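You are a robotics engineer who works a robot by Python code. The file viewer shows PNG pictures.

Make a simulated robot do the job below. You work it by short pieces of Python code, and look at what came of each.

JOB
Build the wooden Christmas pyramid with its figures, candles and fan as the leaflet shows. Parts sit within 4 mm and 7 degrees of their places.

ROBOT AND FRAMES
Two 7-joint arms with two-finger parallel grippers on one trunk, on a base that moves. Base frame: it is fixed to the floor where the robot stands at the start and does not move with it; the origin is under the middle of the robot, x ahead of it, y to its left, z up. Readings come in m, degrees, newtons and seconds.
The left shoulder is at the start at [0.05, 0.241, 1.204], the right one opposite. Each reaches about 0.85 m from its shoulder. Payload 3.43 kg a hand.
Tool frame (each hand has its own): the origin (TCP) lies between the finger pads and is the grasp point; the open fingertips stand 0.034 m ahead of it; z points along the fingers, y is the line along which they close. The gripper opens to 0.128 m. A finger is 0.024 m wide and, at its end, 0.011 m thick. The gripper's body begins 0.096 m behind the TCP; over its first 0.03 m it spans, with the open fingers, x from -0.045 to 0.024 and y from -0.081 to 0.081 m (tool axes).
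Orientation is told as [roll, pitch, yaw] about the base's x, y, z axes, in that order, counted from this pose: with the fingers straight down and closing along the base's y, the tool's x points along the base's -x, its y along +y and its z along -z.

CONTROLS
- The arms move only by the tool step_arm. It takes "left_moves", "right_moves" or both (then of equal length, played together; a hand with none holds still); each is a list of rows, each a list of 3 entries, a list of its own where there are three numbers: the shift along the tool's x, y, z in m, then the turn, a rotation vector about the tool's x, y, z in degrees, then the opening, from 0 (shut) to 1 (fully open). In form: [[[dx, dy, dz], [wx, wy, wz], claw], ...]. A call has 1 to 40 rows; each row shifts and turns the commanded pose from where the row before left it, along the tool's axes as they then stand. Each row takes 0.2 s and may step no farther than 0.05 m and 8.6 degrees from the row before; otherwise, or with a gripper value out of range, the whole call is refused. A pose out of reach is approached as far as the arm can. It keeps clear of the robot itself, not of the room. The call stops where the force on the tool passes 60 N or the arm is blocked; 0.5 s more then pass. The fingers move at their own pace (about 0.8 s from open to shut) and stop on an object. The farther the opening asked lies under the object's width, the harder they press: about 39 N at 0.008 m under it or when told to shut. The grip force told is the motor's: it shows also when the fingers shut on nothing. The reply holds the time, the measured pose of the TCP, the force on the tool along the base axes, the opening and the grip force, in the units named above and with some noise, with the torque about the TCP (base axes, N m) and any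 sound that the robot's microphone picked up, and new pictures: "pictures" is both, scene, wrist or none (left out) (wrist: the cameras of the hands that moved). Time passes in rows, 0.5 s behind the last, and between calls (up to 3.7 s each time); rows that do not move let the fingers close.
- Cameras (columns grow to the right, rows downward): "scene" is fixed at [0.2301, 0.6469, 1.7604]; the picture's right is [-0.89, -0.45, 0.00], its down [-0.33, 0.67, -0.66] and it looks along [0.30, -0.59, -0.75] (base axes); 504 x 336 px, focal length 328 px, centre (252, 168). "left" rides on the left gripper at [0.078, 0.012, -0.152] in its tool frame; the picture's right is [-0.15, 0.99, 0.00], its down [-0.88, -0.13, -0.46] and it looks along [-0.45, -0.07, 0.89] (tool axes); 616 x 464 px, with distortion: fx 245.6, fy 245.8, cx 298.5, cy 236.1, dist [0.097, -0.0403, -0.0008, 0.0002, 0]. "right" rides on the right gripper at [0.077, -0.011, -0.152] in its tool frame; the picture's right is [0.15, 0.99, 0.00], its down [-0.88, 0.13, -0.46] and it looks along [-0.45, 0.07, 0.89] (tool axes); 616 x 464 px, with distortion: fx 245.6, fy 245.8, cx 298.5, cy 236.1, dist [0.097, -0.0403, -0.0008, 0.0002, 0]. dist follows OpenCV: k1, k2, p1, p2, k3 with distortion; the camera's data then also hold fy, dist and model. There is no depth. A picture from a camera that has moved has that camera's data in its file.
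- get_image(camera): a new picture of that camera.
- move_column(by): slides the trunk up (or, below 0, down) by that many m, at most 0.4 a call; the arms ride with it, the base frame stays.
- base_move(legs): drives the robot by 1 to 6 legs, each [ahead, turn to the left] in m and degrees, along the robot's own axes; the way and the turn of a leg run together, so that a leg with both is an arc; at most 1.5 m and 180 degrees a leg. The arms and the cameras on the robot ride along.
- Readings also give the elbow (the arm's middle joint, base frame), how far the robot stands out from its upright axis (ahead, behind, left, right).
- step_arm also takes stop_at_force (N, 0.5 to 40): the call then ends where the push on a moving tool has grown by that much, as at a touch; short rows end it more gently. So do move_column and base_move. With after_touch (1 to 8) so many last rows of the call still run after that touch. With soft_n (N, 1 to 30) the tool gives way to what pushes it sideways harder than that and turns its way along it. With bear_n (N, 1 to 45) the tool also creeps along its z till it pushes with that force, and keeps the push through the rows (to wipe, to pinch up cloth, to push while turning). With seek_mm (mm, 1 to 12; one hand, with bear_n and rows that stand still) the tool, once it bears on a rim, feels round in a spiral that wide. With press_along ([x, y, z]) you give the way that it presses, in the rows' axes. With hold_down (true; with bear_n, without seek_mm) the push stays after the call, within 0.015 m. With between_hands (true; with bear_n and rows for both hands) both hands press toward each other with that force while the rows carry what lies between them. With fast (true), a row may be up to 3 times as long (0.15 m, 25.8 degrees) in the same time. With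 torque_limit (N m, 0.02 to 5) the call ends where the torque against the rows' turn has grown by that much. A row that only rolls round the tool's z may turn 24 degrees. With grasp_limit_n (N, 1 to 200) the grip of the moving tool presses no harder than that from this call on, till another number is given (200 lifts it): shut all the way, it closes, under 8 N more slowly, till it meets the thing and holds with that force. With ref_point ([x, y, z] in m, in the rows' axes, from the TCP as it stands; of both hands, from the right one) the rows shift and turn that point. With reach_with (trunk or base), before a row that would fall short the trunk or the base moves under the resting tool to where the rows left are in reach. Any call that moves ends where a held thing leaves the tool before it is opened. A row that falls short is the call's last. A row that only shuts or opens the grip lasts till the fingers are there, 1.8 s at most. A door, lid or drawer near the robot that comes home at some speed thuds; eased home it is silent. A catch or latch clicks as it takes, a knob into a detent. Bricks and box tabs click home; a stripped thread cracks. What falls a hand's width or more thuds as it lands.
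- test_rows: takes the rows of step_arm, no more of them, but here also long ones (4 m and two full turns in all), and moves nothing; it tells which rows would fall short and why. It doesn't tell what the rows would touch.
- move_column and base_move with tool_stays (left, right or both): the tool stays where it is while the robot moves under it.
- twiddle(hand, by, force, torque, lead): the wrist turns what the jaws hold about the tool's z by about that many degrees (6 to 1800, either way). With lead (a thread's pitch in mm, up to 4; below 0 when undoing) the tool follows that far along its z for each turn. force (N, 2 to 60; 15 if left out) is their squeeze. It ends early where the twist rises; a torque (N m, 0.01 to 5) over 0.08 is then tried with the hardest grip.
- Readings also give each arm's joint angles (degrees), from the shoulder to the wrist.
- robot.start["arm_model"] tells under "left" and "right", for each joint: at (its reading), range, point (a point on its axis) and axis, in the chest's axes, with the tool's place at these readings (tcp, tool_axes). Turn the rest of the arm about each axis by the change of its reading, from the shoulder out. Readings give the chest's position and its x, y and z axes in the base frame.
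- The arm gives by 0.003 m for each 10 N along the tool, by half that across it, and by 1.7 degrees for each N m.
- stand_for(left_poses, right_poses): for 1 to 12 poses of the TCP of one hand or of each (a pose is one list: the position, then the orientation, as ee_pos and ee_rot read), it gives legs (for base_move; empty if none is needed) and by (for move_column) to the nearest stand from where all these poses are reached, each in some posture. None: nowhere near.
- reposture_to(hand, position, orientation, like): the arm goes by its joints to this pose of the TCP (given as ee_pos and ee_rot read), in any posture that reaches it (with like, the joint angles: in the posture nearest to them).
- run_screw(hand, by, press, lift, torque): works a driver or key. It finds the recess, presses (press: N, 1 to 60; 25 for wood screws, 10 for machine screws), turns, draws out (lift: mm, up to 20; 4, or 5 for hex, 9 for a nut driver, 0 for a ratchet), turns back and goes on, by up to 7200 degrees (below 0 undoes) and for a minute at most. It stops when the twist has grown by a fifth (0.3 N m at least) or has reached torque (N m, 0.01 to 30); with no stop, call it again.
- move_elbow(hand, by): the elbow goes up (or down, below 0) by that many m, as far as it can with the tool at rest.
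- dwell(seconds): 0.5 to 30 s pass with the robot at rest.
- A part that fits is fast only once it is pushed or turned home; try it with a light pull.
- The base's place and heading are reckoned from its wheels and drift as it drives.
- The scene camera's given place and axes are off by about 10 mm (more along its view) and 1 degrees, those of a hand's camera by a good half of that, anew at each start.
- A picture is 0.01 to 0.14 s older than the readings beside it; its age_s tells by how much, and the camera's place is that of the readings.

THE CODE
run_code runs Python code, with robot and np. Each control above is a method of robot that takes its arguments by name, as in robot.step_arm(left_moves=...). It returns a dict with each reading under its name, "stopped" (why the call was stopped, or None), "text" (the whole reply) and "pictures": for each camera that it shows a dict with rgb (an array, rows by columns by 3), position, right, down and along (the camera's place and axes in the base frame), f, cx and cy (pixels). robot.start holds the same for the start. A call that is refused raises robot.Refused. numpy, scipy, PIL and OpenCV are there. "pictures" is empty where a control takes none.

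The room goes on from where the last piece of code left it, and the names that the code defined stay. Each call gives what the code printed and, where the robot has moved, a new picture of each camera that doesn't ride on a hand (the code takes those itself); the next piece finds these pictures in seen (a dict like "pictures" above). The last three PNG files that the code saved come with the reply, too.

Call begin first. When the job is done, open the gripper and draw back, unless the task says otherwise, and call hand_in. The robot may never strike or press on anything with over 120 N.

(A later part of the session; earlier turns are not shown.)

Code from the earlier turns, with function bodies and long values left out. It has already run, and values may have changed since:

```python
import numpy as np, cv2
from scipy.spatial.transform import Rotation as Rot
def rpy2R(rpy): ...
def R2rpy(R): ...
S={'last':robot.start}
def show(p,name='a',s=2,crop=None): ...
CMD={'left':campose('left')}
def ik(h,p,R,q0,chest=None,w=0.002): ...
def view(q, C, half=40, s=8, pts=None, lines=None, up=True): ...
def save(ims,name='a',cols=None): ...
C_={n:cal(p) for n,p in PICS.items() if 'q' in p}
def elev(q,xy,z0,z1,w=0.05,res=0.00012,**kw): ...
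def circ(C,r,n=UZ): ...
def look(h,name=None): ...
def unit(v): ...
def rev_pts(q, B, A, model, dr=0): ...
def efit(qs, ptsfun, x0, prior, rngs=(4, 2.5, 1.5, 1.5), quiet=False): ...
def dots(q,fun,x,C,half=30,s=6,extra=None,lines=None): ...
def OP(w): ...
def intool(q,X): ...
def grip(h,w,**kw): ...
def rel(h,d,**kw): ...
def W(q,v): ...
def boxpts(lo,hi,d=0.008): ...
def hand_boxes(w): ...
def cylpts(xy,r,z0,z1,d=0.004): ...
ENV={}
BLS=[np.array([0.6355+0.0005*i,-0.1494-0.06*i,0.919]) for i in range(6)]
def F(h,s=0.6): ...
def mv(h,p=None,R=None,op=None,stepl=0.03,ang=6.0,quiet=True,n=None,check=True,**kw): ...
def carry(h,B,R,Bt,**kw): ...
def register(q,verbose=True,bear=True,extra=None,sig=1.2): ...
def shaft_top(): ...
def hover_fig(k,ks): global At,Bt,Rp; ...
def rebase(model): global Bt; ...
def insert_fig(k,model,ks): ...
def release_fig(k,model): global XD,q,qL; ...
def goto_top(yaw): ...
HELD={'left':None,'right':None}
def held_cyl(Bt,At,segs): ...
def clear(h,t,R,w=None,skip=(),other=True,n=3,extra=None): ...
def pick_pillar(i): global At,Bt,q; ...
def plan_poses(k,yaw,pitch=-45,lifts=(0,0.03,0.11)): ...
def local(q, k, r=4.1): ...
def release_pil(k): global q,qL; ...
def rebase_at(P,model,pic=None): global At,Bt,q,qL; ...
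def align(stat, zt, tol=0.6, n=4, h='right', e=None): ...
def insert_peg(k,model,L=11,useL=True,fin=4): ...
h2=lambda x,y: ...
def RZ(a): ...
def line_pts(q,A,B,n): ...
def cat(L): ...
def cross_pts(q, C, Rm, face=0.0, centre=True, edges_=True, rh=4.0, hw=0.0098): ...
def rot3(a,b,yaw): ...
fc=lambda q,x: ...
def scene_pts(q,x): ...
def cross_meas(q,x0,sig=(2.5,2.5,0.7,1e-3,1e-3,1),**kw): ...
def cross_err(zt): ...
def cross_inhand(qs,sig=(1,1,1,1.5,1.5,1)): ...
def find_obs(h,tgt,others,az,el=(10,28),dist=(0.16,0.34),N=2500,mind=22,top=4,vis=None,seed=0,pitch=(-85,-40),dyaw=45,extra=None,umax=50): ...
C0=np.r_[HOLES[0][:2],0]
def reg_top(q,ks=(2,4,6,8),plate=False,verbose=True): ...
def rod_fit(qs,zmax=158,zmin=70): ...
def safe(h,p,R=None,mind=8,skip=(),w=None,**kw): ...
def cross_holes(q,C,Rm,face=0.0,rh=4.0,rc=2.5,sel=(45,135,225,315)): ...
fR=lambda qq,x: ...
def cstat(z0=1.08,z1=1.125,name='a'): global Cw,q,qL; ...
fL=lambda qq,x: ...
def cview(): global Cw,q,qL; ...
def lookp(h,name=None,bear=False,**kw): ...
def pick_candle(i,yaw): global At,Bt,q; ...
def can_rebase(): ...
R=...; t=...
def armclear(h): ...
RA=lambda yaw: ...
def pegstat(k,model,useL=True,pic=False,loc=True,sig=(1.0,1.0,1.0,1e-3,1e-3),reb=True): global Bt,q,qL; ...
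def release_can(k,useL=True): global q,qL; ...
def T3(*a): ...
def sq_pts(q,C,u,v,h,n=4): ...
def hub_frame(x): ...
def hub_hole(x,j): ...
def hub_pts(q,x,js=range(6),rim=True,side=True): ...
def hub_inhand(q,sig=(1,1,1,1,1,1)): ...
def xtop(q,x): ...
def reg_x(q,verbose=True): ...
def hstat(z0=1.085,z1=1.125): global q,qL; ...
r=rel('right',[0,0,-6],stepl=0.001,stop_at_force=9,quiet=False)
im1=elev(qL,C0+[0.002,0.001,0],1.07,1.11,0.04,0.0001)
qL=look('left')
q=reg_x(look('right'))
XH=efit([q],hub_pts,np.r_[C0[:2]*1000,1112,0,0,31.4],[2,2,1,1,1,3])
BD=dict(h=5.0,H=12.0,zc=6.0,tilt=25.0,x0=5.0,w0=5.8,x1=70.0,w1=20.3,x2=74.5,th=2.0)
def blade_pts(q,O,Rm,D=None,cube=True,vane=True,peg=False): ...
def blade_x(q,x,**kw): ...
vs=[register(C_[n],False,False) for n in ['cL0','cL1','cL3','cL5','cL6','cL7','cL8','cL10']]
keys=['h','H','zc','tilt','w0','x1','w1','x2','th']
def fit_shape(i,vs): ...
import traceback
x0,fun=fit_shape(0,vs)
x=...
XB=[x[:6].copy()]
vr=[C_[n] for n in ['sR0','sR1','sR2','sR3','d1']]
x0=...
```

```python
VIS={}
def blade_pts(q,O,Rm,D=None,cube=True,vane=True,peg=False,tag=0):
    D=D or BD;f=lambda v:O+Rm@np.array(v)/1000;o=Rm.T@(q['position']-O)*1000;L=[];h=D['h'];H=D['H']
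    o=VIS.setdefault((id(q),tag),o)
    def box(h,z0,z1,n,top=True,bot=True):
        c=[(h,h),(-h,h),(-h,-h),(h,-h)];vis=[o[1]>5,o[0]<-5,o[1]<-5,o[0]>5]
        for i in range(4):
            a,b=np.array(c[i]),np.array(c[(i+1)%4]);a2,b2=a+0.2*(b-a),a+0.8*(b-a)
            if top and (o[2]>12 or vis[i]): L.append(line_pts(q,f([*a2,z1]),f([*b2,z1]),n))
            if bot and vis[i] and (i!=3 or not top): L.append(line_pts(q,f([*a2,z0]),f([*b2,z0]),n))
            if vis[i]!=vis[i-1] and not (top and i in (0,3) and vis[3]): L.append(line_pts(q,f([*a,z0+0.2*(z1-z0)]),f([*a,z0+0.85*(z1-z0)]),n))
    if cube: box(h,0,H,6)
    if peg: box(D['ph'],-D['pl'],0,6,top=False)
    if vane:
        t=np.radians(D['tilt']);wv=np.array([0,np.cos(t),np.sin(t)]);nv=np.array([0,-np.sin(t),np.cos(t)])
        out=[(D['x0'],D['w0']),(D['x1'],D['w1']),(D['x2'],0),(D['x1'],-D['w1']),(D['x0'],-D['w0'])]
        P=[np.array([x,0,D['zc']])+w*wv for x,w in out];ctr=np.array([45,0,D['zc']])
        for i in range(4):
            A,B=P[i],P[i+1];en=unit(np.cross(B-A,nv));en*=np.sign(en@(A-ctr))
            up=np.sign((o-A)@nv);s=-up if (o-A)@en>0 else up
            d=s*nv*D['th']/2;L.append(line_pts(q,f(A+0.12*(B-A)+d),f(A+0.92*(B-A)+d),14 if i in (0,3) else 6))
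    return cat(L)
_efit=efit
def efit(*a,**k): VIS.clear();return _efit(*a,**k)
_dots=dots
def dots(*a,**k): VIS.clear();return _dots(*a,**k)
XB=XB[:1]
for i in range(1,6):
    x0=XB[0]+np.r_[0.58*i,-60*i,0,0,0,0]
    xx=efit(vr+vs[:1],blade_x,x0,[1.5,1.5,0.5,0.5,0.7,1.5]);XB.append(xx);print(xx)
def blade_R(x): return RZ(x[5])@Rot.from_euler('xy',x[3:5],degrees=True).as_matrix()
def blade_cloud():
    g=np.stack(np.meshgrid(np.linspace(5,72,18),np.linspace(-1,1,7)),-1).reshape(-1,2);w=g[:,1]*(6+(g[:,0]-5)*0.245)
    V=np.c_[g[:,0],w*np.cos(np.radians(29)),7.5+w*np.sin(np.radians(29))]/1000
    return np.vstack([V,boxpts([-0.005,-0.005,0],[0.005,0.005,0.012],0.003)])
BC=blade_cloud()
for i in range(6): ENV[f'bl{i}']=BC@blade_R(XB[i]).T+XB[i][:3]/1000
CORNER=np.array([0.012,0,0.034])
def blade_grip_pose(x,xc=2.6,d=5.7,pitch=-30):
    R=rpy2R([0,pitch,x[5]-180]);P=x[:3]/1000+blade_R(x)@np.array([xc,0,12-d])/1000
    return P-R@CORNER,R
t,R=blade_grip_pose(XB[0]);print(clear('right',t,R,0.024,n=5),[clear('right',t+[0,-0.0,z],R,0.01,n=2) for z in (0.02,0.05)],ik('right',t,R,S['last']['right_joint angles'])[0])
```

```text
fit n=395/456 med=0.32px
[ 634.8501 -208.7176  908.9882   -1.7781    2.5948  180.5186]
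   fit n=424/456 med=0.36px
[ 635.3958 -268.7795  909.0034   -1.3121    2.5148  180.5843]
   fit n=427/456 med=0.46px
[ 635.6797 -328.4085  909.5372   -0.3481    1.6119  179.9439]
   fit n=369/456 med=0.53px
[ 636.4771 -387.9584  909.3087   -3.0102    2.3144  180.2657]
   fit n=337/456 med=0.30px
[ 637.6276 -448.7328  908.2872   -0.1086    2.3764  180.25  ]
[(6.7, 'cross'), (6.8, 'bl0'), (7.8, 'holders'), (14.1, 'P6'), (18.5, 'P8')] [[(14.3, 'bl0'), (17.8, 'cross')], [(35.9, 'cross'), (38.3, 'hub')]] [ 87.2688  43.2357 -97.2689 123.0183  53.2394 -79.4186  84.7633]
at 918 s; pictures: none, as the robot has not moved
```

```python
ENV['cross']=np.vstack([np.vstack([boxpts([0,-0.01,-0.008],[0.06,0.01,0],0.004),cylpts([0.06,0],0.01,-0.008,0.003)])@RZ(a+0.55).T for a in (45,135,225,315)])+C0+[0,0,1.0465]
Hh,Rj=hub_hole(XH,3);xb=np.r_[Hh*1000,0,0,XH[5]+180]
t,R=blade_grip_pose(xb);print(t,R2rpy(R),ik('right',t,R,S['last']['right_joint angles']))
ps=[(t+[0,0,z],R,0.03) for z in (0,0.03,0.06)]
ex=cylpts(C0,0.095,1.10,1.165,0.008)
print(safe('right',[0.6,-0.16,1.19],[0,-20,20]))
cands=find_obs('left',Hh+[0,0,0.006],ps,(100,150),(8,20),dist=(0.15,0.28),extra=ex,vis=np.array([Hh+[0,0,0.035],C0+[0.025,0.015,1.113],Hh+0.05*Rj[:,0]+[0,0,0.02]]),N=6000,pitch=(-95,-45),mind=20,top=6)
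```

```text
[ 0.5466 -0.0169  1.1554] [ -0.     -30.      31.1718] (array([111.9785,  29.183 , -79.9845, 121.1482,  90.4219, -83.7196,  64.0263]), np.float64(0.0001351325817080655))
[(22.0, 'hub'), (40.8, 'shaft'), (48.0, 'otherhand')]
px/mm 1.65 bearing 103 cam [0.4935 0.2532 1.1606] rpy [   0.  -75. -109.] [(65.9, 'hub'), (79.1, 'cross')]
px/mm 1.5 bearing 120 cam [0.4227 0.2123 1.1975] rpy [  0. -50. -92.] [(68.3, 'hub'), (78.3, 'cross')]
px/mm 1.48 bearing 107 cam [0.4768 0.2415 1.1667] rpy [  0. -77. -98.] [(64.5, 'hub'), (80.0, 'cross')]
px/mm 1.46 bearing 104 cam [0.4878 0.252  1.1609] rpy [   0.  -52. -107.] [(65.6, 'hub'), (73.2, 'cross')]
px/mm 1.46 bearing 113 cam [0.4469 0.2398 1.1736] rpy [  0. -63. -97.] [(67.4, 'hub'), (78.3, 'cross')]
px/mm 1.43 bearing 110 cam [0.4648 0.2346 1.1655] rpy [  0. -58. -99.] [(65.6, 'hub'), (75.5, 'cross')]
at 919 s; pictures: scene
```

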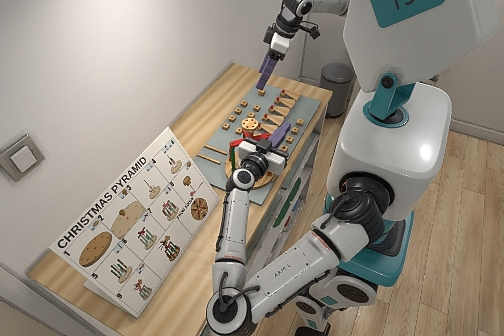

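```python
print(safe('left',CMD['left'][0]+[-0.02,0.08,0.03]))
OBS6=cands[0];print(safe('left',*OBS6));armclear('left')
def blade_meas(x0,sig=(2,2,0.7,1.0,0.7,1.2)):
    q=look('right');x=efit([q],blade_x,x0,sig,quiet=True);return q,x
def corner_in_blade(q,x):
    return blade_R(x).T@(W(q,CORNER)-x[:3]/1000)*1000-[0,0,12]
def blade_approach(i,xc=2.6,d=5.7):
    global q
    t,R=blade_grip_pose(XB[i],xc,d)
    print(safe('right',[t[0]-0.01,min(t[1],-0.21),max(1.05,min(CMD['right'][0][2],1.1))],R,op=OP(0.024)))
    print(safe('right',t+[0,-0.006,0.04],R,mind=6))
    q,x=blade_meas(XB[i]);print(x)
    for lift in (0.012,0.0):
        tt,RR=blade_grip_pose(x,xc,d);dR=RR@q['T'][1].T
        r=mv('right',CMD['right'][0]+tt+[0,0,lift]-q['T'][0],dR@CMD['right'][1] if lift else None,stepl=0.004,stop_at_force=3)
        if r['stopped']: raise RuntimeError('touch')
        q,x=blade_meas(x);print('corner',np.round(corner_in_blade(q,x),2),np.round(x[3:],2))
    B=[]
    for n in range(4):
        c=corner_in_blade(q,x);e=np.array([xc,0,-d])-c
        if abs(e[0])<0.7 and abs(e[1])<0.7 and abs(e[2])<0.6: break
        B.append(CMD['right'][0]+blade_R(x)@e/1000);tg=np.mean(B,0)
        if np.linalg.norm(tg-CMD['right'][0])<0.001: mv('right',tg+[0,0,0.002],stop_at_force=3)
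        r=mv('right',tg,stop_at_force=3)
        if r['stopped']: raise RuntimeError('touch')
        q,x=blade_meas(x);print('corner',np.round(corner_in_blade(q,x),2),np.round(x[3:],2))
    return x
x=blade_approach(0)
save([dots(q,blade_x,x,x[:3]/1000+[-0.025,0,0],(50,70),6)],'a')
```

```text
[(63.8, 'hub'), (72.8, 'cross'), (76.0, 'P4')]
[(106.1, 'hub'), (113.1, 'cross'), (117.2, 'P4')]
  arm left [(200, 'leaflet'), (220, 'bench')] elbow [0.3122, 0.5212, 1.1417] [55.1, 66.6, -39.3, 123.0, 151.4, -68.1, -58.4]
[(95.6, 'hub'), (98.2, 'cross'), (104.5, 'P8')]
[(32.1, 'cross'), (35.4, 'bl0'), (38.3, 'P6')]
[ 634.0983 -148.135   909.4134   -2.1524    1.6189  180.6051]
corner [ 2.23 -1.87  5.05] [ -1.45   1.57 180.57]
corner [ 1.05  0.66 -6.41] [ -1.29   1.51 180.45]
corner [ 3.29  0.64 -5.18] [ -1.43   1.5  180.5 ]
at 930 s; pictures: scene, a.png
```

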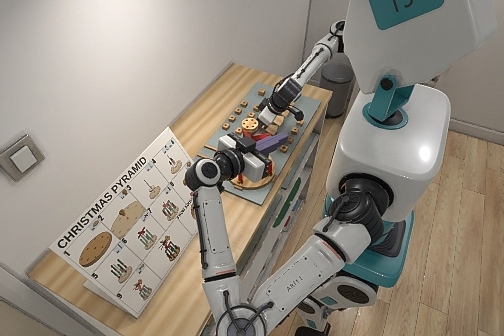

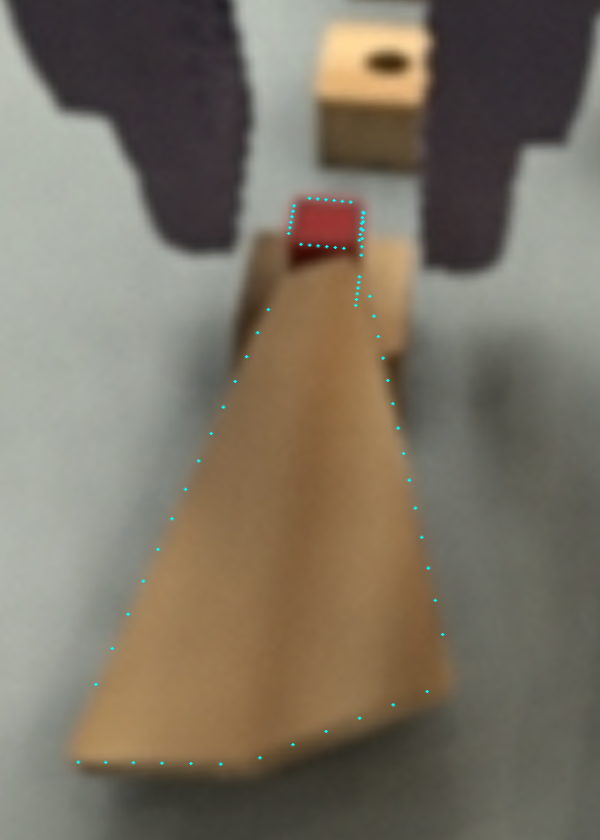

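```python
def blade_in_tool(q,x): t,R=q['T'];return R.T@(x[:3]/1000-t),R.T@blade_R(x)
def blade_world(q,Ot,Rt_):
    t,R=q['T'];Rw=R@Rt_;e=Rot.from_matrix(Rw).as_euler('xyz',degrees=True);return np.r_[(t+R@Ot)*1000,e[0],e[1],e[2]%360]
def blade_lift(i,x):
    global q,Ot,BRt
    grip('right',0.0,grasp_limit_n=22)
    q,x2=blade_meas(x,(1,1,0.7,1.5,1,1.5));print('after grip',np.round(x2-x,2),np.round(corner_in_blade(q,x2),2),F('right'))
    Ot,BRt=blade_in_tool(q,x2)
    r=mv('right',CMD['right'][0]+blade_R(x2)[:,2]*0.016,stepl=0.002,stop_at_force=5,quiet=False)
    if r['stopped']: raise RuntimeError('stuck')
    rel('right',[0,-8,14],stepl=0.006)
    q=look('right');x0=blade_world(q,Ot,BRt);x3=efit([q],blade_x,x0,(1,1,0.7,1.5,1,1.5));print('slip',np.round(x3-x0,2),np.round(corner_in_blade(q,x3),2),q['open'])
    Ot,BRt=blade_in_tool(q,x3);del ENV[f'bl{i}']
    HELD['right']=np.vstack([BC,boxpts([-0.003,-0.003,-0.011],[0.003,0.003,0],0.003)])@BRt.T+Ot
    return dots(q,blade_x,x3,x3[:3]/1000+[-0.025,0,0],(50,70),5)
save([blade_lift(0,x)],'a')
```

```text
R pos [0.6251, -0.1482, 0.952] rot [0.0, -30.0, 0.6] F [0.5, 0.2, -0.3] T [0.02, 0.04, -0.01] open 0.0089 grip 22.9 
after grip [ 0.01 -0.02  0.22 -2.83 -0.49  0.36] [ 3.21  0.07 -5.23] [-0.1 -0.1  0.4]
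R pos [0.6235, -0.1496, 0.9677] rot [0.1, -30.0, 0.6] F [-0.4, 0.9, 0.0] T [0.0, -0.04, 0.0] open 0.0089 grip 23.3 
   fit n=48/64 med=0.16px
slip [-0.82  0.17  0.55  0.19  0.57  0.05] [ 2.35  0.31 -5.76] 0.0089
at 937 s; pictures: scene, a.png
```

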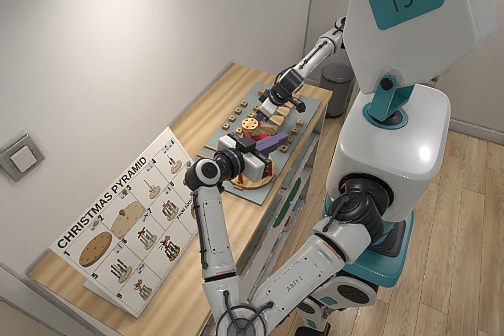

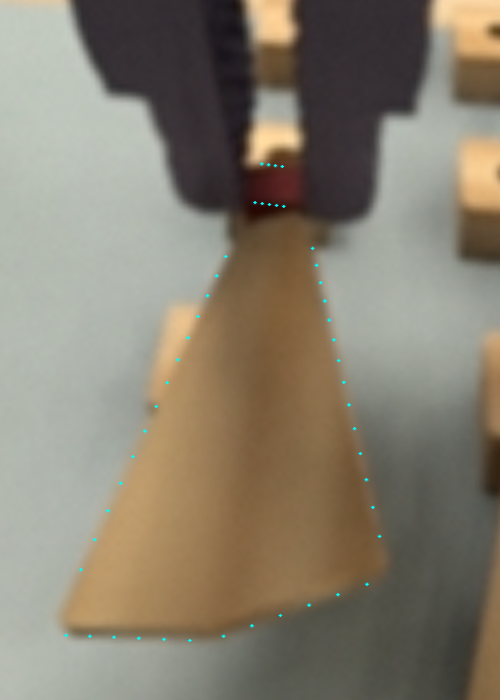

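```python
BD['tilt']=25.0
def square_up():
    # the pads hold the block square: keep only its pitch in the hand
    global BRt
    zb=BRt[:,2].copy();zb[1]=0;zb=unit(zb);yb=np.array([0,np.sign(BRt[1,1]),0.]);BRt=np.c_[np.cross(yb,zb),yb,zb]
square_up()
def R_for(yaw): return RZ(yaw)@BRt.T
def to_hub(j,h=0.026):
    Hh,Rj=hub_hole(XH,j);R=R_for(XH[5]+60*j);B=CMD['right'][0]+CMD['right'][1]@Ot
    print(carry('right',[B[0]-0.01,min(B[1],-0.215),0.97],CMD['right'][1],Ot))
    print(carry('right',[0.60,-0.215,1.175],CMD['right'][1],Ot))
    print(carry('right',Hh+[-0.01,-0.04,0.062],R,Ot))
    print(carry('right',Hh+[0,0,0.05],R,Ot))
    print(carry('right',Hh+[0,0,h],R,Ot,mind=5,stop_at_force=3));armclear('right')
XH[3:5]=0
to_hub(3)
q=look('right');qL=look('left');Hh,Rj=hub_hole(XH,3)
save([elev(qL,Hh,1.095,1.165,0.07,0.0001),view(q,Hh+[0,0,0.01],(58,58),6)],'a');show(qL,'b',1)
```

```text
[(25.1, 'held-holders'), (28.2, 'held-bl1'), (36.6, 'cross')]
[(59.1, 'held-bl1'), (71.4, 'held-holders'), (75.2, 'held-bl2')]
[(57.4, 'held-hub'), (73.2, 'hub'), (82.2, 'held-shaft')]
[(39.8, 'held-hub'), (56.1, 'held-shaft'), (57.2, 'hub')]
[(15.8, 'held-hub'), (33.0, 'held-shaft'), (33.2, 'hub')]
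  arm right [(236, 'hub'), (260, 'shaft')] elbow [0.4449, -0.3716, 1.3429] [119.1, 29.0, -83.3, 117.1, 97.7, -81.9, 61.1]
at 945 s; pictures: scene, a.png, b.png
```

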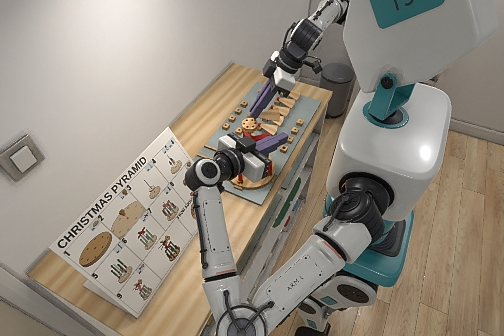

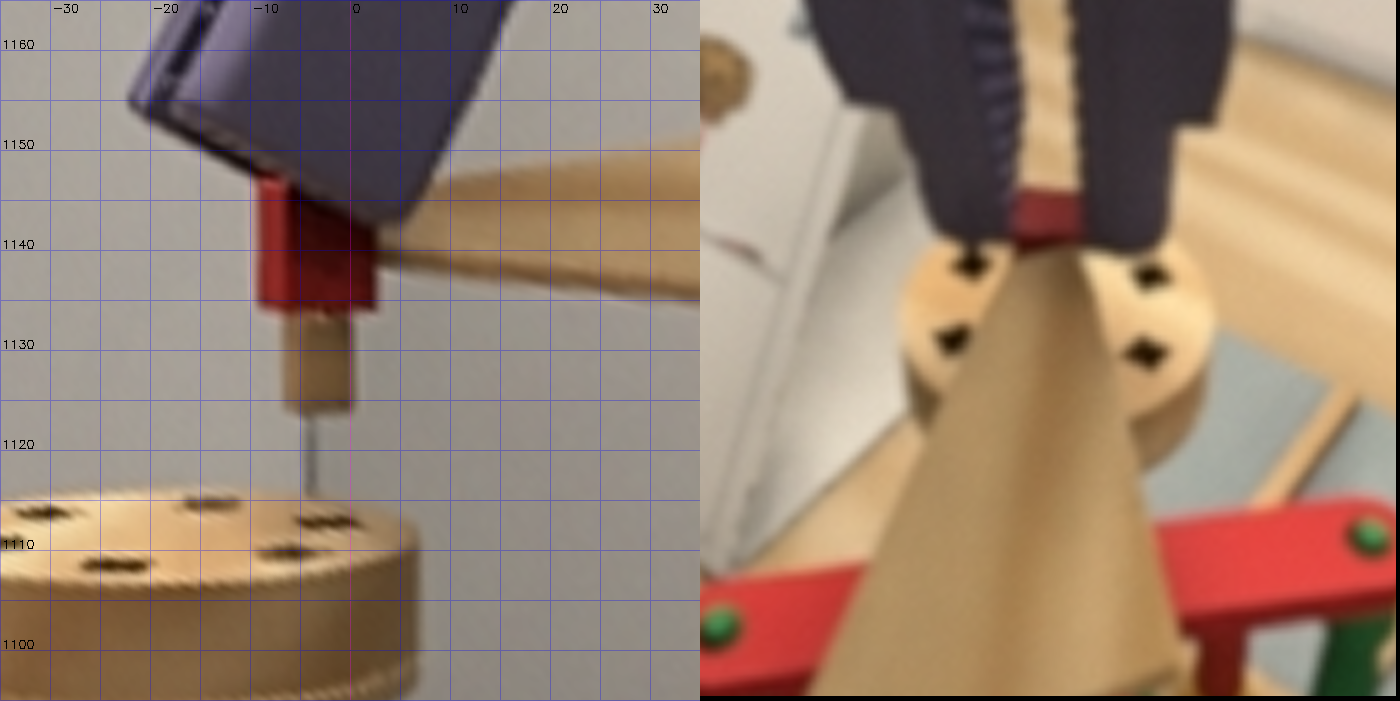

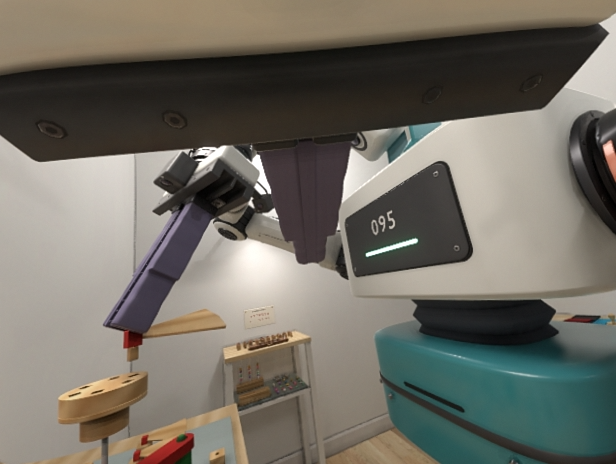

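```python
from scipy.spatial import ConvexHull,Delaunay
BD.update(ph=2.9,pl=10.0,H=12.5,h=4.9)
PLACED=[]
def blade_solids(O,Rm,peg=True):
    t=np.radians(25);f=lambda P:O+np.array(P)@Rm.T/1000
    cube=[(a*5.3,b*5.3,z) for a in (1,-1) for b in (1,-1) for z in (-0.3,12.8)]
    V=[(x,w*np.cos(t),7.3+w*np.sin(t)+dz) for x,w in [(5,6.5),(70,22.5),(75,0),(70,-22.5),(5,-6.5)] for dz in (-1.5,1.5)]
    out=[f(cube),f(V)]
    if peg: out.append(f([(a*3.3,b*3.3,z) for a in (1,-1) for b in (1,-1) for z in (0,-10.5)]))
    return out
def occluded(q,P,solids,stop=0.0012):
    o=q['position'];hid=np.zeros(len(P),bool)
    for V in solids:
        E=ConvexHull(V).equations;d=P-o;num=-(E[:,:3]@o+E[:,3]);den=d@E[:,:3].T
        with np.errstate(divide='ignore',invalid='ignore'): tt=num/den
        t0=np.where(den<0,tt,-np.inf).max(1);t1=np.where(den>0,tt,np.inf).min(1)
        hid|=(t0<t1)&(t0<1-stop/np.linalg.norm(d,axis=1))&(t1>0)
    return hid
def finger_solids(T,w):
    return [np.array([[x,y,z] for x in (a[0]-.0005,b[0]+.0005) for y in (a[1],b[1]) for z in (a[2],b[2]+.0005)])@T[1].T+T[0] for a,b in hand_boxes(w)[:6]]
def hub_solid(xh): C,Rm=hub_frame(xh);return np.vstack([circ(C-0.0003*Rm[:,2],0.0247)[::3],circ(C-0.013*Rm[:,2],0.0247)[::3]])
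def masked(q,tag,PQ,solids):
    m=VIS.get((id(q),'m',tag))
    if m is None: m=VIS[(id(q),'m',tag)]=~occluded(q,PQ[0],solids)
    return PQ[0][m],PQ[1][m]
def hub_pts2(q,x,js):
    C,Rm=hub_frame(x)
    L=[rev_pts(q,C,Rm[:,2],{'rims':[(0,25,0,360),(-13,25,-70,70)],'limbs':[(-11.5,25,-1.5,25)],'ds':2.0})]
    for j in js:
        P,Rj=hub_hole(x,j);L.append(sq_pts(q,P,Rj[:,0],Rj[:,1],0.0031,5))
    return cat(L)
def joint_pts(qq,x,held=True):
    off=x[6:9]/1000 if qq['cam']=='left' else np.zeros(3)
    xh=np.r_[x[:3]+off*1000,x[3:6]];L=[]
    T=q['T'];fs=finger_solids((T[0]+off,T[1]),q['open'])
    pl=[hub_hole(xh,j) for j in PLACED];ps=[blade_solids(P,Rj,False) for P,Rj in pl];allp=[s for p_ in ps for s in p_]
    hs=[]
    if held:
        xb=x[9:15];O=xb[:3]/1000+off;Rb=blade_R(xb);hs=blade_solids(O,Rb)
        L.append(masked(qq,'b',blade_pts(qq,O,Rb,peg=qq['cam']=='left'),(fs if qq['cam']=='left' else [])+allp+[hub_solid(xh)]+([hs[1]] if qq['cam']=='XX' else [])))
    L.append(masked(qq,'h',hub_pts2(qq,xh,[j for j in range(6) if j not in PLACED]),fs+hs+allp))
    return cat(L)
def joint(held=True,sigb=(1.5,1.5,1.5,0.5,1.0,0.5),sigh=(1.5,1.5,1.0,0.6,0.6,3),rngs=(4,2.5,1.5,1.5)):
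    global q,qL,XH,XJ,OFFL
    q=look('right');qL=look('left')
    x0=np.r_[XH,OFFL,blade_world(q,Ot,BRt)]
    XJ=efit([q,qL],lambda qq,x:joint_pts(qq,x,held),x0,np.r_[sigh,1.5,1.5,1.5,sigb],rngs=rngs,quiet=True);XH=XJ[:6].copy();OFFL=XJ[6:9].copy()
    return XJ
def relerr(j):
    P,Rj=hub_hole(XH,j);xb=XJ[9:15];Rb=blade_R(xb);tip=xb[:3]/1000-0.01*Rb[:,2]
    return (tip-P)*1000,Rj.T@(tip-P)*1000,np.degrees(Rot.from_matrix(Rj.T@Rb).as_rotvec())
def jview(j,name='a'):
    P=hub_hole(XH,j)[0];save([dots(qL,joint_pts,XJ,P+OFFL/1000+[0,0,0.008],(55,45),7),dots(q,joint_pts,XJ,P+[0,0,0.005],(45,52),6)],name)
OFFL=np.array([2.3,1.0,-0.5]);XH[2]=1112.5
joint(sigb=(2,2,2.5,0.5,1.0,0.5),rngs=(6,4,2.5,1.5,1.5));print(XJ,'\n',XJ[9:]-blade_world(q,Ot,BRt),'\n',relerr(3));jview(3)
```

```text
[ 570.2748   -1.95   1113.3236   -0.3695    0.2146   32.2596    0.1424    1.1946   -0.4065  556.9896  -10.6693 1134.7612    1.7121   -0.1945  210.575 ] 
 [ 2.2869  0.3148 -1.8092  1.9076 -0.1544 -0.4756] 
 (array([ 1.2133,  0.0802, 11.5009]), array([-1.1085,  0.6557, 11.493 ]), array([ 1.3333, -0.423 , -1.6779]))
at 946 s; pictures: scene, a.png
```

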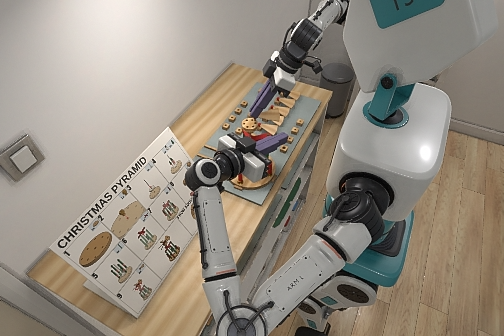

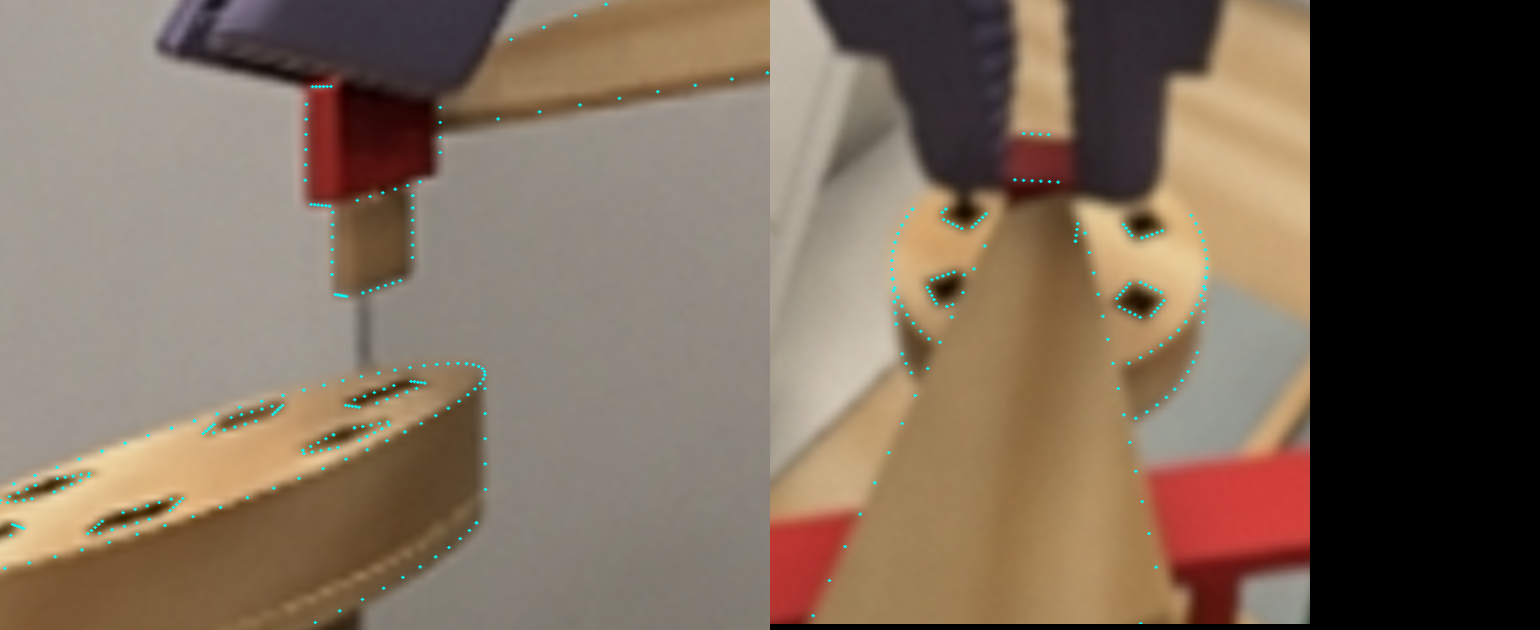

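```python
keys=['tilt','zc','w0','w1','x1','x2','H','h','ph','pl']
xw=blade_world(q,Ot,BRt)
def shp(qq,x):
    BD.update(dict(zip(keys,x[15:])));return joint_pts(qq,x[:15])
x0=np.r_[XJ[:12],xw[3:],[BD[k] for k in keys]]
x=efit([q,qL],shp,x0,np.r_[1.5,1.5,1,0.6,0.6,3,1.5,1.5,1.5,1,1,1,1e-3,1,0.3,2,0.7,0.5,1,0.7,0.7,0.5,0.3,0.3,0.5],rngs=(2.5,1.5,1.5))
BD.update(dict(zip(keys,x[15:])));print({k:round(float(BD[k]),2) for k in keys});XJ=x[:15];XH=XJ[:6].copy();OFFL=XJ[6:9].copy()
print(XJ,relerr(3))
Ot,BRt=blade_in_tool(q,XJ[9:]);print(Ot,corner_in_blade(q,XJ[9:]),BRt)
```

```text
fit n=489/529 med=0.23px
{'tilt': 27.44, 'zc': 7.26, 'w0': 6.11, 'w1': 22.86, 'x1': 69.3, 'x2': 73.5, 'H': 12.44, 'h': 4.72, 'ph': 2.8, 'pl': 9.99}
[ 570.3838   -1.7908 1113.1119   -0.5678    0.0495   32.0074   -1.054     4.2397    0.3742  557.2731   -9.8014 1134.3944   -0.1955   -0.0453  211.0408] (array([ 1.28  ,  1.0251, 11.4176]), array([-1.7194, -0.1226, 11.4053]), array([-0.535 , -0.5017, -0.9674]))
[0.0114 0.0004 0.0438] [ 5.1627  0.4504 -3.6241] [[ 0.8798  0.0002 -0.4754]
 [ 0.0002 -1.     -0.    ]
 [-0.4754 -0.0001 -0.8798]]
at 946 s; pictures: none, as the robot has not moved
```

```python
square_up();Ot[1]=0.0001
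def jparts(x,qR):
    # blade pose from 4 in-hand numbers: radial, lateral, up (mm), pitch (deg)
    t,R=qR['T'];Rb=R@BRt@Rot.from_euler('y',x[12],degrees=True).as_matrix();return t+R@(Ot+BRt@x[9:12]/1000),Rb
def joint_pts(qq,x,held=True):
    off=x[6:9]/1000 if qq['cam']=='left' else np.zeros(3)
    xh=np.r_[x[:3]+off*1000,x[3:6]];L=[];T=q['T'];fs=finger_solids((T[0]+off,T[1]),q['open'])
    allp=[s for j in PLACED for s in blade_solids(*hub_hole(xh,j),False)];hs=[]
    if held:
        O,Rb=jparts(x,q);O=O+off;hs=blade_solids(O,Rb)
        if qq['cam']=='left':
            L.append(masked(qq,'b',blade_pts(qq,O,Rb,peg=True,vane=False),fs+allp+[hub_solid(xh)]))
    L.append(masked(qq,'h',hub_pts2(qq,xh,[j for j in range(6) if j not in PLACED]),fs+hs+allp))
    return cat(L)
def joint(held=True,sigb=(1,0.05,1,1.0),sigh=(1.5,1.5,1.0,0.5,0.5,2),rngs=(4,2.5,1.5,1.5),reb=False):
    global q,qL,XH,XJ,OFFL,Ot,BRt
    q=look('right');qL=look('left')
    XJ=efit([q,qL],lambda qq,x:joint_pts(qq,x,held),np.r_[XH[:3],0,0,XH[5],OFFL,0,0,0,0],np.r_[sigh,1.0,1.0,1.0,sigb],rngs=rngs,quiet=True);XH=XJ[:6].copy();OFFL=XJ[6:9].copy()
    if reb:
        O,Rb=jparts(XJ,q);print('   rebase',np.round(XJ[9:],2));Ot=intool(q,O);BRt=q['T'][1].T@Rb;XJ[9:]=0
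    return XJ
def relerr(j):
    P,Rj=hub_hole(XH,j);O,Rb=jparts(XJ,q);tip=O-0.01*Rb[:,2]
    return (tip-P)*1000,Rj.T@(tip-P)*1000,np.degrees(Rot.from_matrix(Rj.T@Rb).as_rotvec())
def bstat(j,**kw):
    joint(**kw);w,l,a=relerr(j);print('tip rad/tan/up',np.round(l,2),'rot',np.round(a,1),'hub',np.round(XH-np.r_[C0*1000,0,0,0],1),'inhand',np.round(XJ[9:],2),'F',np.round(F('right'),1));return w,l,a
def jview(j,name='a'):
    P=hub_hole(XH,j)[0];save([dots(qL,joint_pts,XJ,P+OFFL/1000+[0,0,0.006],(40,32),8),elev(qL,P+OFFL/1000,P[2]-0.008,P[2]+0.028,0.03,0.00007),dots(q,joint_pts,XJ,P+[0,0,0.005],(40,42),6)],name)
OFFL=np.array([0.5,1.5,0.])
w,l,a=bstat(3,reb=True)
P,Rj=hub_hole(XH,3)
def turn_about_tip(dR):
    p,R=CMD['right'];tip=p+R@(Ot-0.01*BRt[:,2]);return tip+dR@(p-tip),dR@R
p,R=turn_about_tip(Rot.from_rotvec(-np.radians(Rj@a)).as_matrix())
mv('right',p-w/1000+[0,0,0.003],R,stepl=0.003,stop_at_force=2.5)
w,l,a=bstat(3);jview(3)
```

```text
rebase [ 0.02 -0.    0.17  0.03]
tip rad/tan/up [-1.65  0.18 11.56] rot [-0.5 -0.5 -1. ] hub [   2.6    2.5 1113.2   -0.6    0.    32. ] inhand [0. 0. 0. 0.] F [-0.5 -0.3  0.3]
tip rad/tan/up [1.22 0.62 3.48] rot [0.1 0.3 0.3] hub [   1.8    2.7 1112.3   -0.4    0.1   31.7] inhand [-0.5  -0.   -0.43  0.25] F [ 0.4 -0.3  0. ]
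at 950 s; pictures: scene, a.png
```

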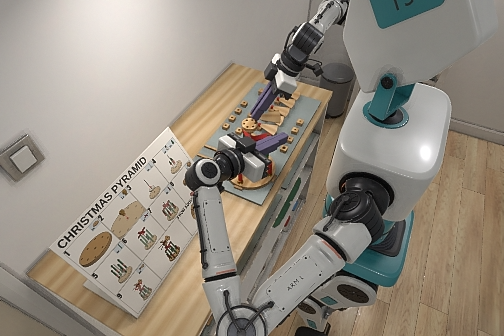

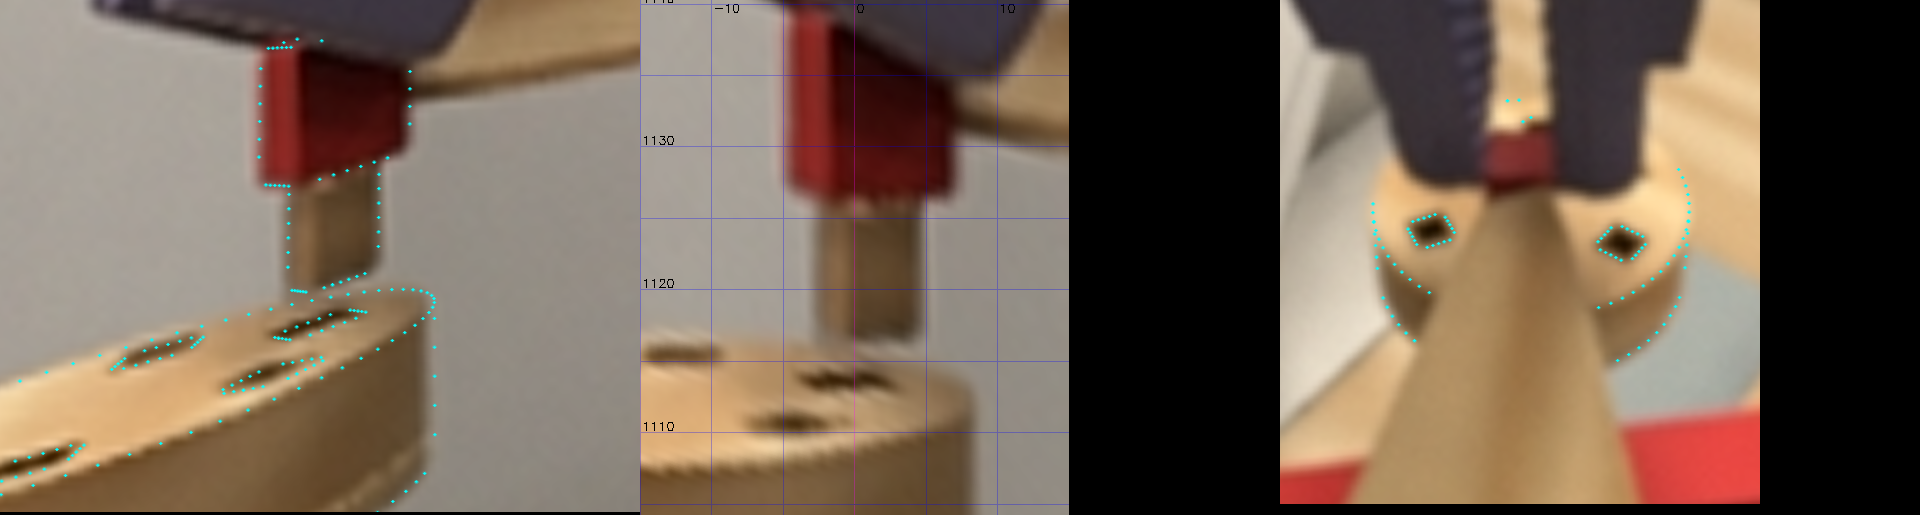

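```python
x=efit([q,qL],joint_pts,np.r_[XH,OFFL,0,0,0,0],np.r_[1.5,1.5,1,0.7,0.7,2,3,3,3,1.5,0.05,1.5,1],rngs=(2.5,1.5,1.5,1.0));print(x)
XJ=x;XH=x[:6].copy();OFFL=x[6:9].copy();print(relerr(3))
fun=lambda qq,y:hub_pts2(qq,y,range(6))
y=efit([qL],fun,np.r_[XH[:3]+OFFL,XH[3:]],[3,3,3,1,1,2],rngs=(2,1.5,1));print(y-np.r_[XH[:3]+OFFL,XH[3:]])
save([dots(qL,joint_pts,XJ,XH[:3]/1000+OFFL/1000,(55,38),9),dots(qL,fun,y,XH[:3]/1000+OFFL/1000,(55,38),9)],'a')
```

```text
fit n=388/405 med=0.28px
[ 569.8048   -1.4862 1112.1075   -0.2373    0.2919   31.6878   -0.3742    3.2456    1.3307   -0.663    -0.0003   -0.7167    0.2515]
(array([-0.7346, -1.1666,  3.3517]), array([1.2351, 0.6287, 3.3488]), array([0.074 , 0.5259, 0.2685]))
   fit n=234/238 med=0.33px
[ 0.0137 -0.0112 -0.0111 -0.0882 -0.0136  0.3681]
at 950 s; pictures: a.png
```

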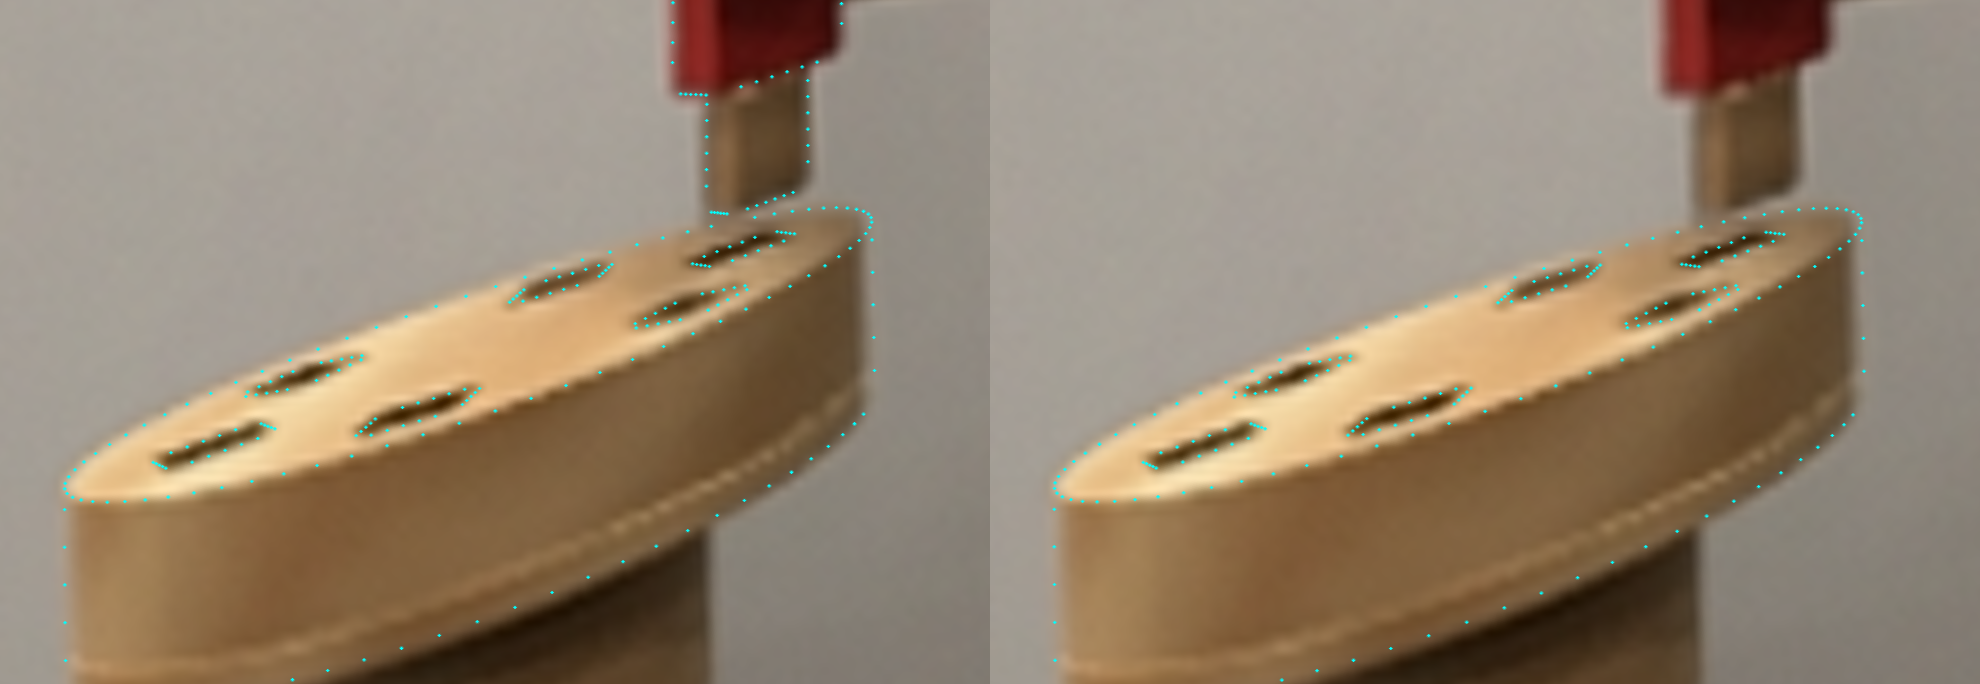

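```python
HD=dict(R=25.0,r=17.0,th=13.0,hh=3.1)
def hub_hole(x,j):
    C,Rm=hub_frame(x);Rj=Rm@RZ(60*j);return C+HD['r']/1000*Rj[:,0],Rj
def hub_pts2(q,x,js):
    C,Rm=hub_frame(x);R_=HD['R']
    L=[rev_pts(q,C,Rm[:,2],{'rims':[(0,25,0,360),(-HD['th'],25,-70,70)],'limbs':[(-10.5,25,-1.5,25)],'ds':1.6},(R_-25)/1000)]
    for j in js:
        P,Rj=hub_hole(x,j);L.append(sq_pts(q,P,Rj[:,0],Rj[:,1],HD['hh']/1000,5))
    return cat(L)
hk=['R','r','th','hh']
def f_(qq,x): HD.update(dict(zip(hk,x[6:])));return hub_pts2(qq,x[:6],range(6))
for names in (['cL0','cL1','cL2','cL5','cL7','cL10','cL6'],['cR3','cR2','cR0','h1','cR14']):
    x=efit([register(C_[n],False,False) if n!='h1' else C_[n] for n in names],f_,np.r_[707,-98.9,922.5,0,0,19.3,25,17,12.5,3.1],[1,1,1,1e-3,1e-3,1,0.7,0.5,1,0.3]);print(x)
def f2(qq,x): HD.update(dict(zip(hk,x[13:])));return joint_pts(qq,x[:13])
x=efit([q,qL],f2,np.r_[XH,0.5,1.5,0.5,0,0,0,0,24.7,17,12.5,3.1],np.r_[1.5,1.5,1,0.7,0.7,2,1.5,1.5,1.5,1.5,0.05,1.5,1,0.7,0.5,1,0.3],rngs=(2.5,1.5,1.5,1.0));print(x)
HD.update(dict(zip(hk,x[13:])));XJ=x[:13];XH=x[:6].copy();OFFL=x[6:9].copy();print(relerr(3))
```

```text
fit n=1569/1862 med=0.11px
[707.65   -99.2165 922.1791  -0.       0.      19.3024  25.0501  17.028   13.9086   2.98  ]
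   fit n=1164/1330 med=0.19px
[707.4017 -98.7253 922.3752  -0.       0.      19.3822  24.9531  16.9583  14.0109   2.8851]
   fit n=429/449 med=0.15px
[ 569.5666   -1.7669 1112.2552   -0.0503    0.4752   31.6148    0.4996    2.2417    1.0013   -0.0321   -0.0008   -0.5607    0.3702   24.7431   16.7527
   13.8058    3.2596]
(array([-1.215 , -1.3564,  3.282 ]), array([1.7575, 0.5428, 3.2717]), array([0.016 , 0.9002, 0.3403]))
at 950 s; pictures: none, as the robot has not moved
```

```python
HD.update(R=25.0,r=17.0,th=14.0,hh=3.1)
def joint(held=True,sigb=(1,0.05,1,1.0),sigh=(1.5,1.5,1.0,0.5,0.5,2),rngs=(4,2.5,1.5,1.0),reb=False):
    global q,qL,XH,XJ,OFFL,Ot,BRt
    q=look('right');qL=look('left')
    XJ=efit([q,qL],lambda qq,x:joint_pts(qq,x,held),np.r_[XH[:3],0,0,XH[5],OFFL,0,0,0,0],np.r_[sigh,2.0,2.0,2.0,sigb],rngs=rngs,quiet=True);XH=XJ[:6].copy();OFFL=XJ[6:9].copy()
    if reb:
        O,Rb=jparts(XJ,q);print('   rebase',np.round(XJ[9:],2));Ot=intool(q,O);BRt=q['T'][1].T@Rb;XJ[9:]=0
    return XJ
SAMP=[]
def sample_b(j,**kw):
    w,l,a=bstat(j,**kw);SAMP.append(w-CMD['right'][0]*1000);return w,l,a
def at_b(z,n=4): return (np.array([0,0,z])-np.mean(SAMP[-n:],0))/1000
w,l,a=sample_b(3,reb=True)
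for z in (1.6,2.8,1.5):
    mv('right',at_b(z),stepl=0.001,stop_at_force=2);w,l,a=sample_b(3)
r=mv('right',at_b(-2.5),stepl=0.0007,stop_at_force=2,quiet=False);w,l,a=bstat(3);jview(3)
```

```text
rebase [-0.32 -0.   -0.79  0.24]
tip rad/tan/up [1.78 0.61 3.35] rot [0.  0.8 0.2] hub [   2.1    2.9 1112.    -0.     0.5   31.7] inhand [0. 0. 0. 0.] F [ 0.2 -0.9 -0.3]
tip rad/tan/up [-0.31 -0.18  2.29] rot [0.1 0.8 0.1] hub [   3.8    3.9 1112.3   -0.1    0.4   31.7] inhand [-0.39 -0.   -0.34  0.07] F [0.2 0.1 0. ]
tip rad/tan/up [-0.06  0.93  3.36] rot [0.1 0.4 0.2] hub [   3.     4.  1111.8   -0.     0.4   31.6] inhand [-0.18 -0.   -0.17 -0.37] F [ 0.3 -0.2  0.1]
tip rad/tan/up [-0.25 -0.09  2.18] rot [0.1 0.8 0.4] hub [   2.6    3.4 1111.5   -0.1    0.4   31.6] inhand [-0.5  -0.   -0.36 -0.01] F [-0.5  0.2  0.4]
R pos [0.5469, -0.0155, 1.166] rot [-0.5, -28.7, 32.1] F [-0.2, 0.1, -0.4] T [0.02, -0.01, 0.01] open 0.0089 grip 22.6 
tip rad/tan/up [ 0.09  0.31 -1.24] rot [-1.2  1.4  0.5] hub [   2.8    3.9 1111.4    0.2    2.2   31.4] inhand [-0.16 -0.   -0.01 -0.44] F [0.4 0.1 0.2]
at 962 s; pictures: scene, a.png
```

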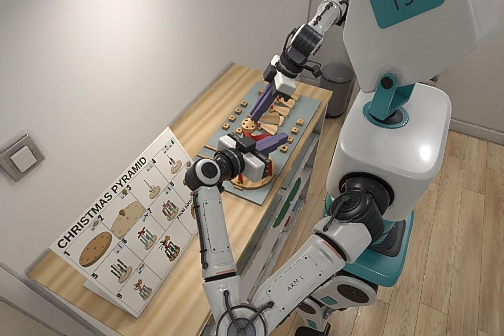

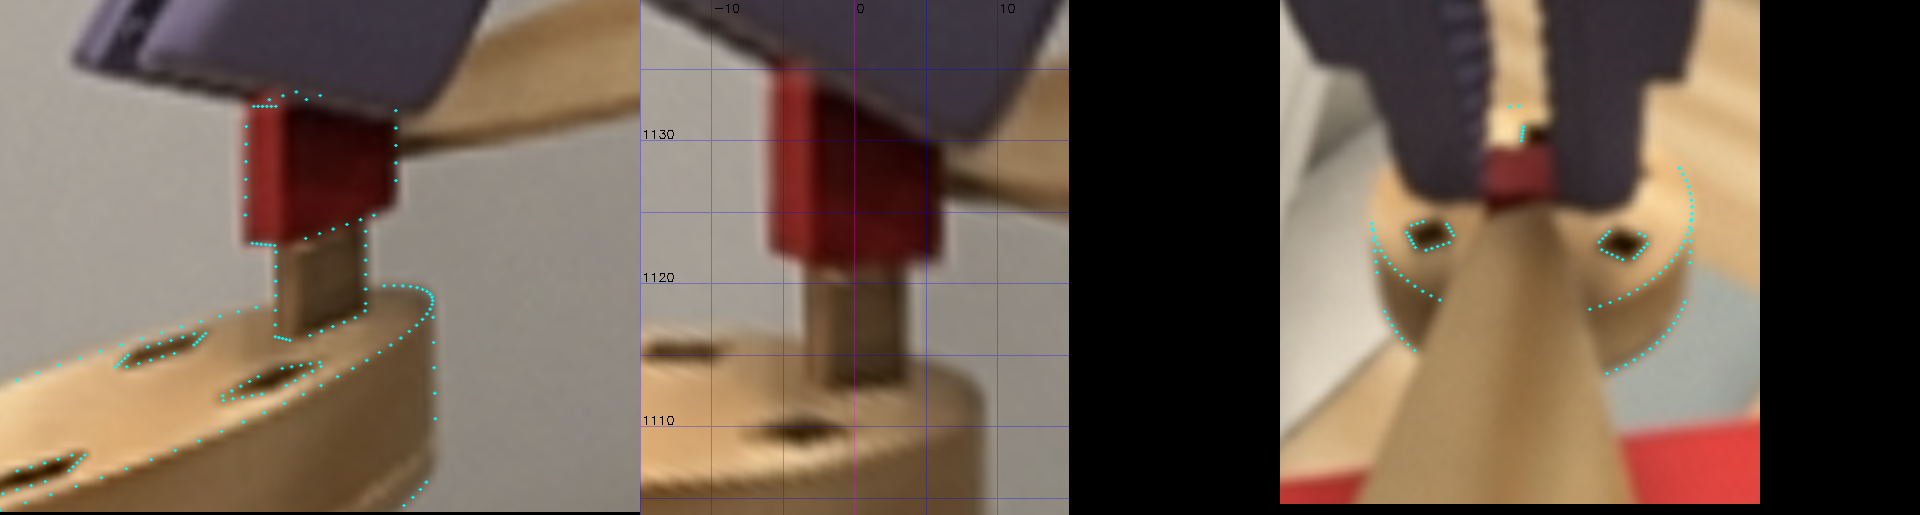

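```python
r=rel('right',[0,0,-4],stepl=0.0007,stop_at_force=2.5,quiet=False);w,l,a=bstat(3,sigh=(1.5,1.5,1,1,1,2))
if not r['stopped'] and l[2]<-3:
    r=rel('right',[0,0,-10-l[2]-0.3],stepl=0.0007,stop_at_force=2.5,quiet=False);w,l,a=bstat(3,sigh=(1.5,1.5,1,1,1,2))
jview(3)
```

```text
R pos [0.547, -0.0158, 1.1608] rot [-0.5, -28.7, 32.3] F [0.4, 0.3, 0.7] T [-0.05, 0.01, 0.01] open 0.0089 grip 23.2 
tip rad/tan/up [ 0.17  0.36 -6.48] rot [-1.   1.2  0.7] hub [   2.8    4.3 1112.1    0.6    2.1   31.2] inhand [-0.65 -0.   -0.42 -0.94] F [0.2 0.  0.4]
R pos [0.5462, -0.0162, 1.1562] rot [-0.5, -28.7, 32.2] F [0.1, 0.4, 0.0] T [0.02, 0.0, 0.01] open 0.0089 grip 23.7 
tip rad/tan/up [-0.02  0.32 -9.5 ] rot [0.2 0.3 0.5] hub [   2.1    3.9 1111.3   -0.7   -0.1   31.5] inhand [-0.45 -0.   -0.04  0.4 ] F [-0.4 -0.3 -0.1]
at 968 s; pictures: scene, a.png
```

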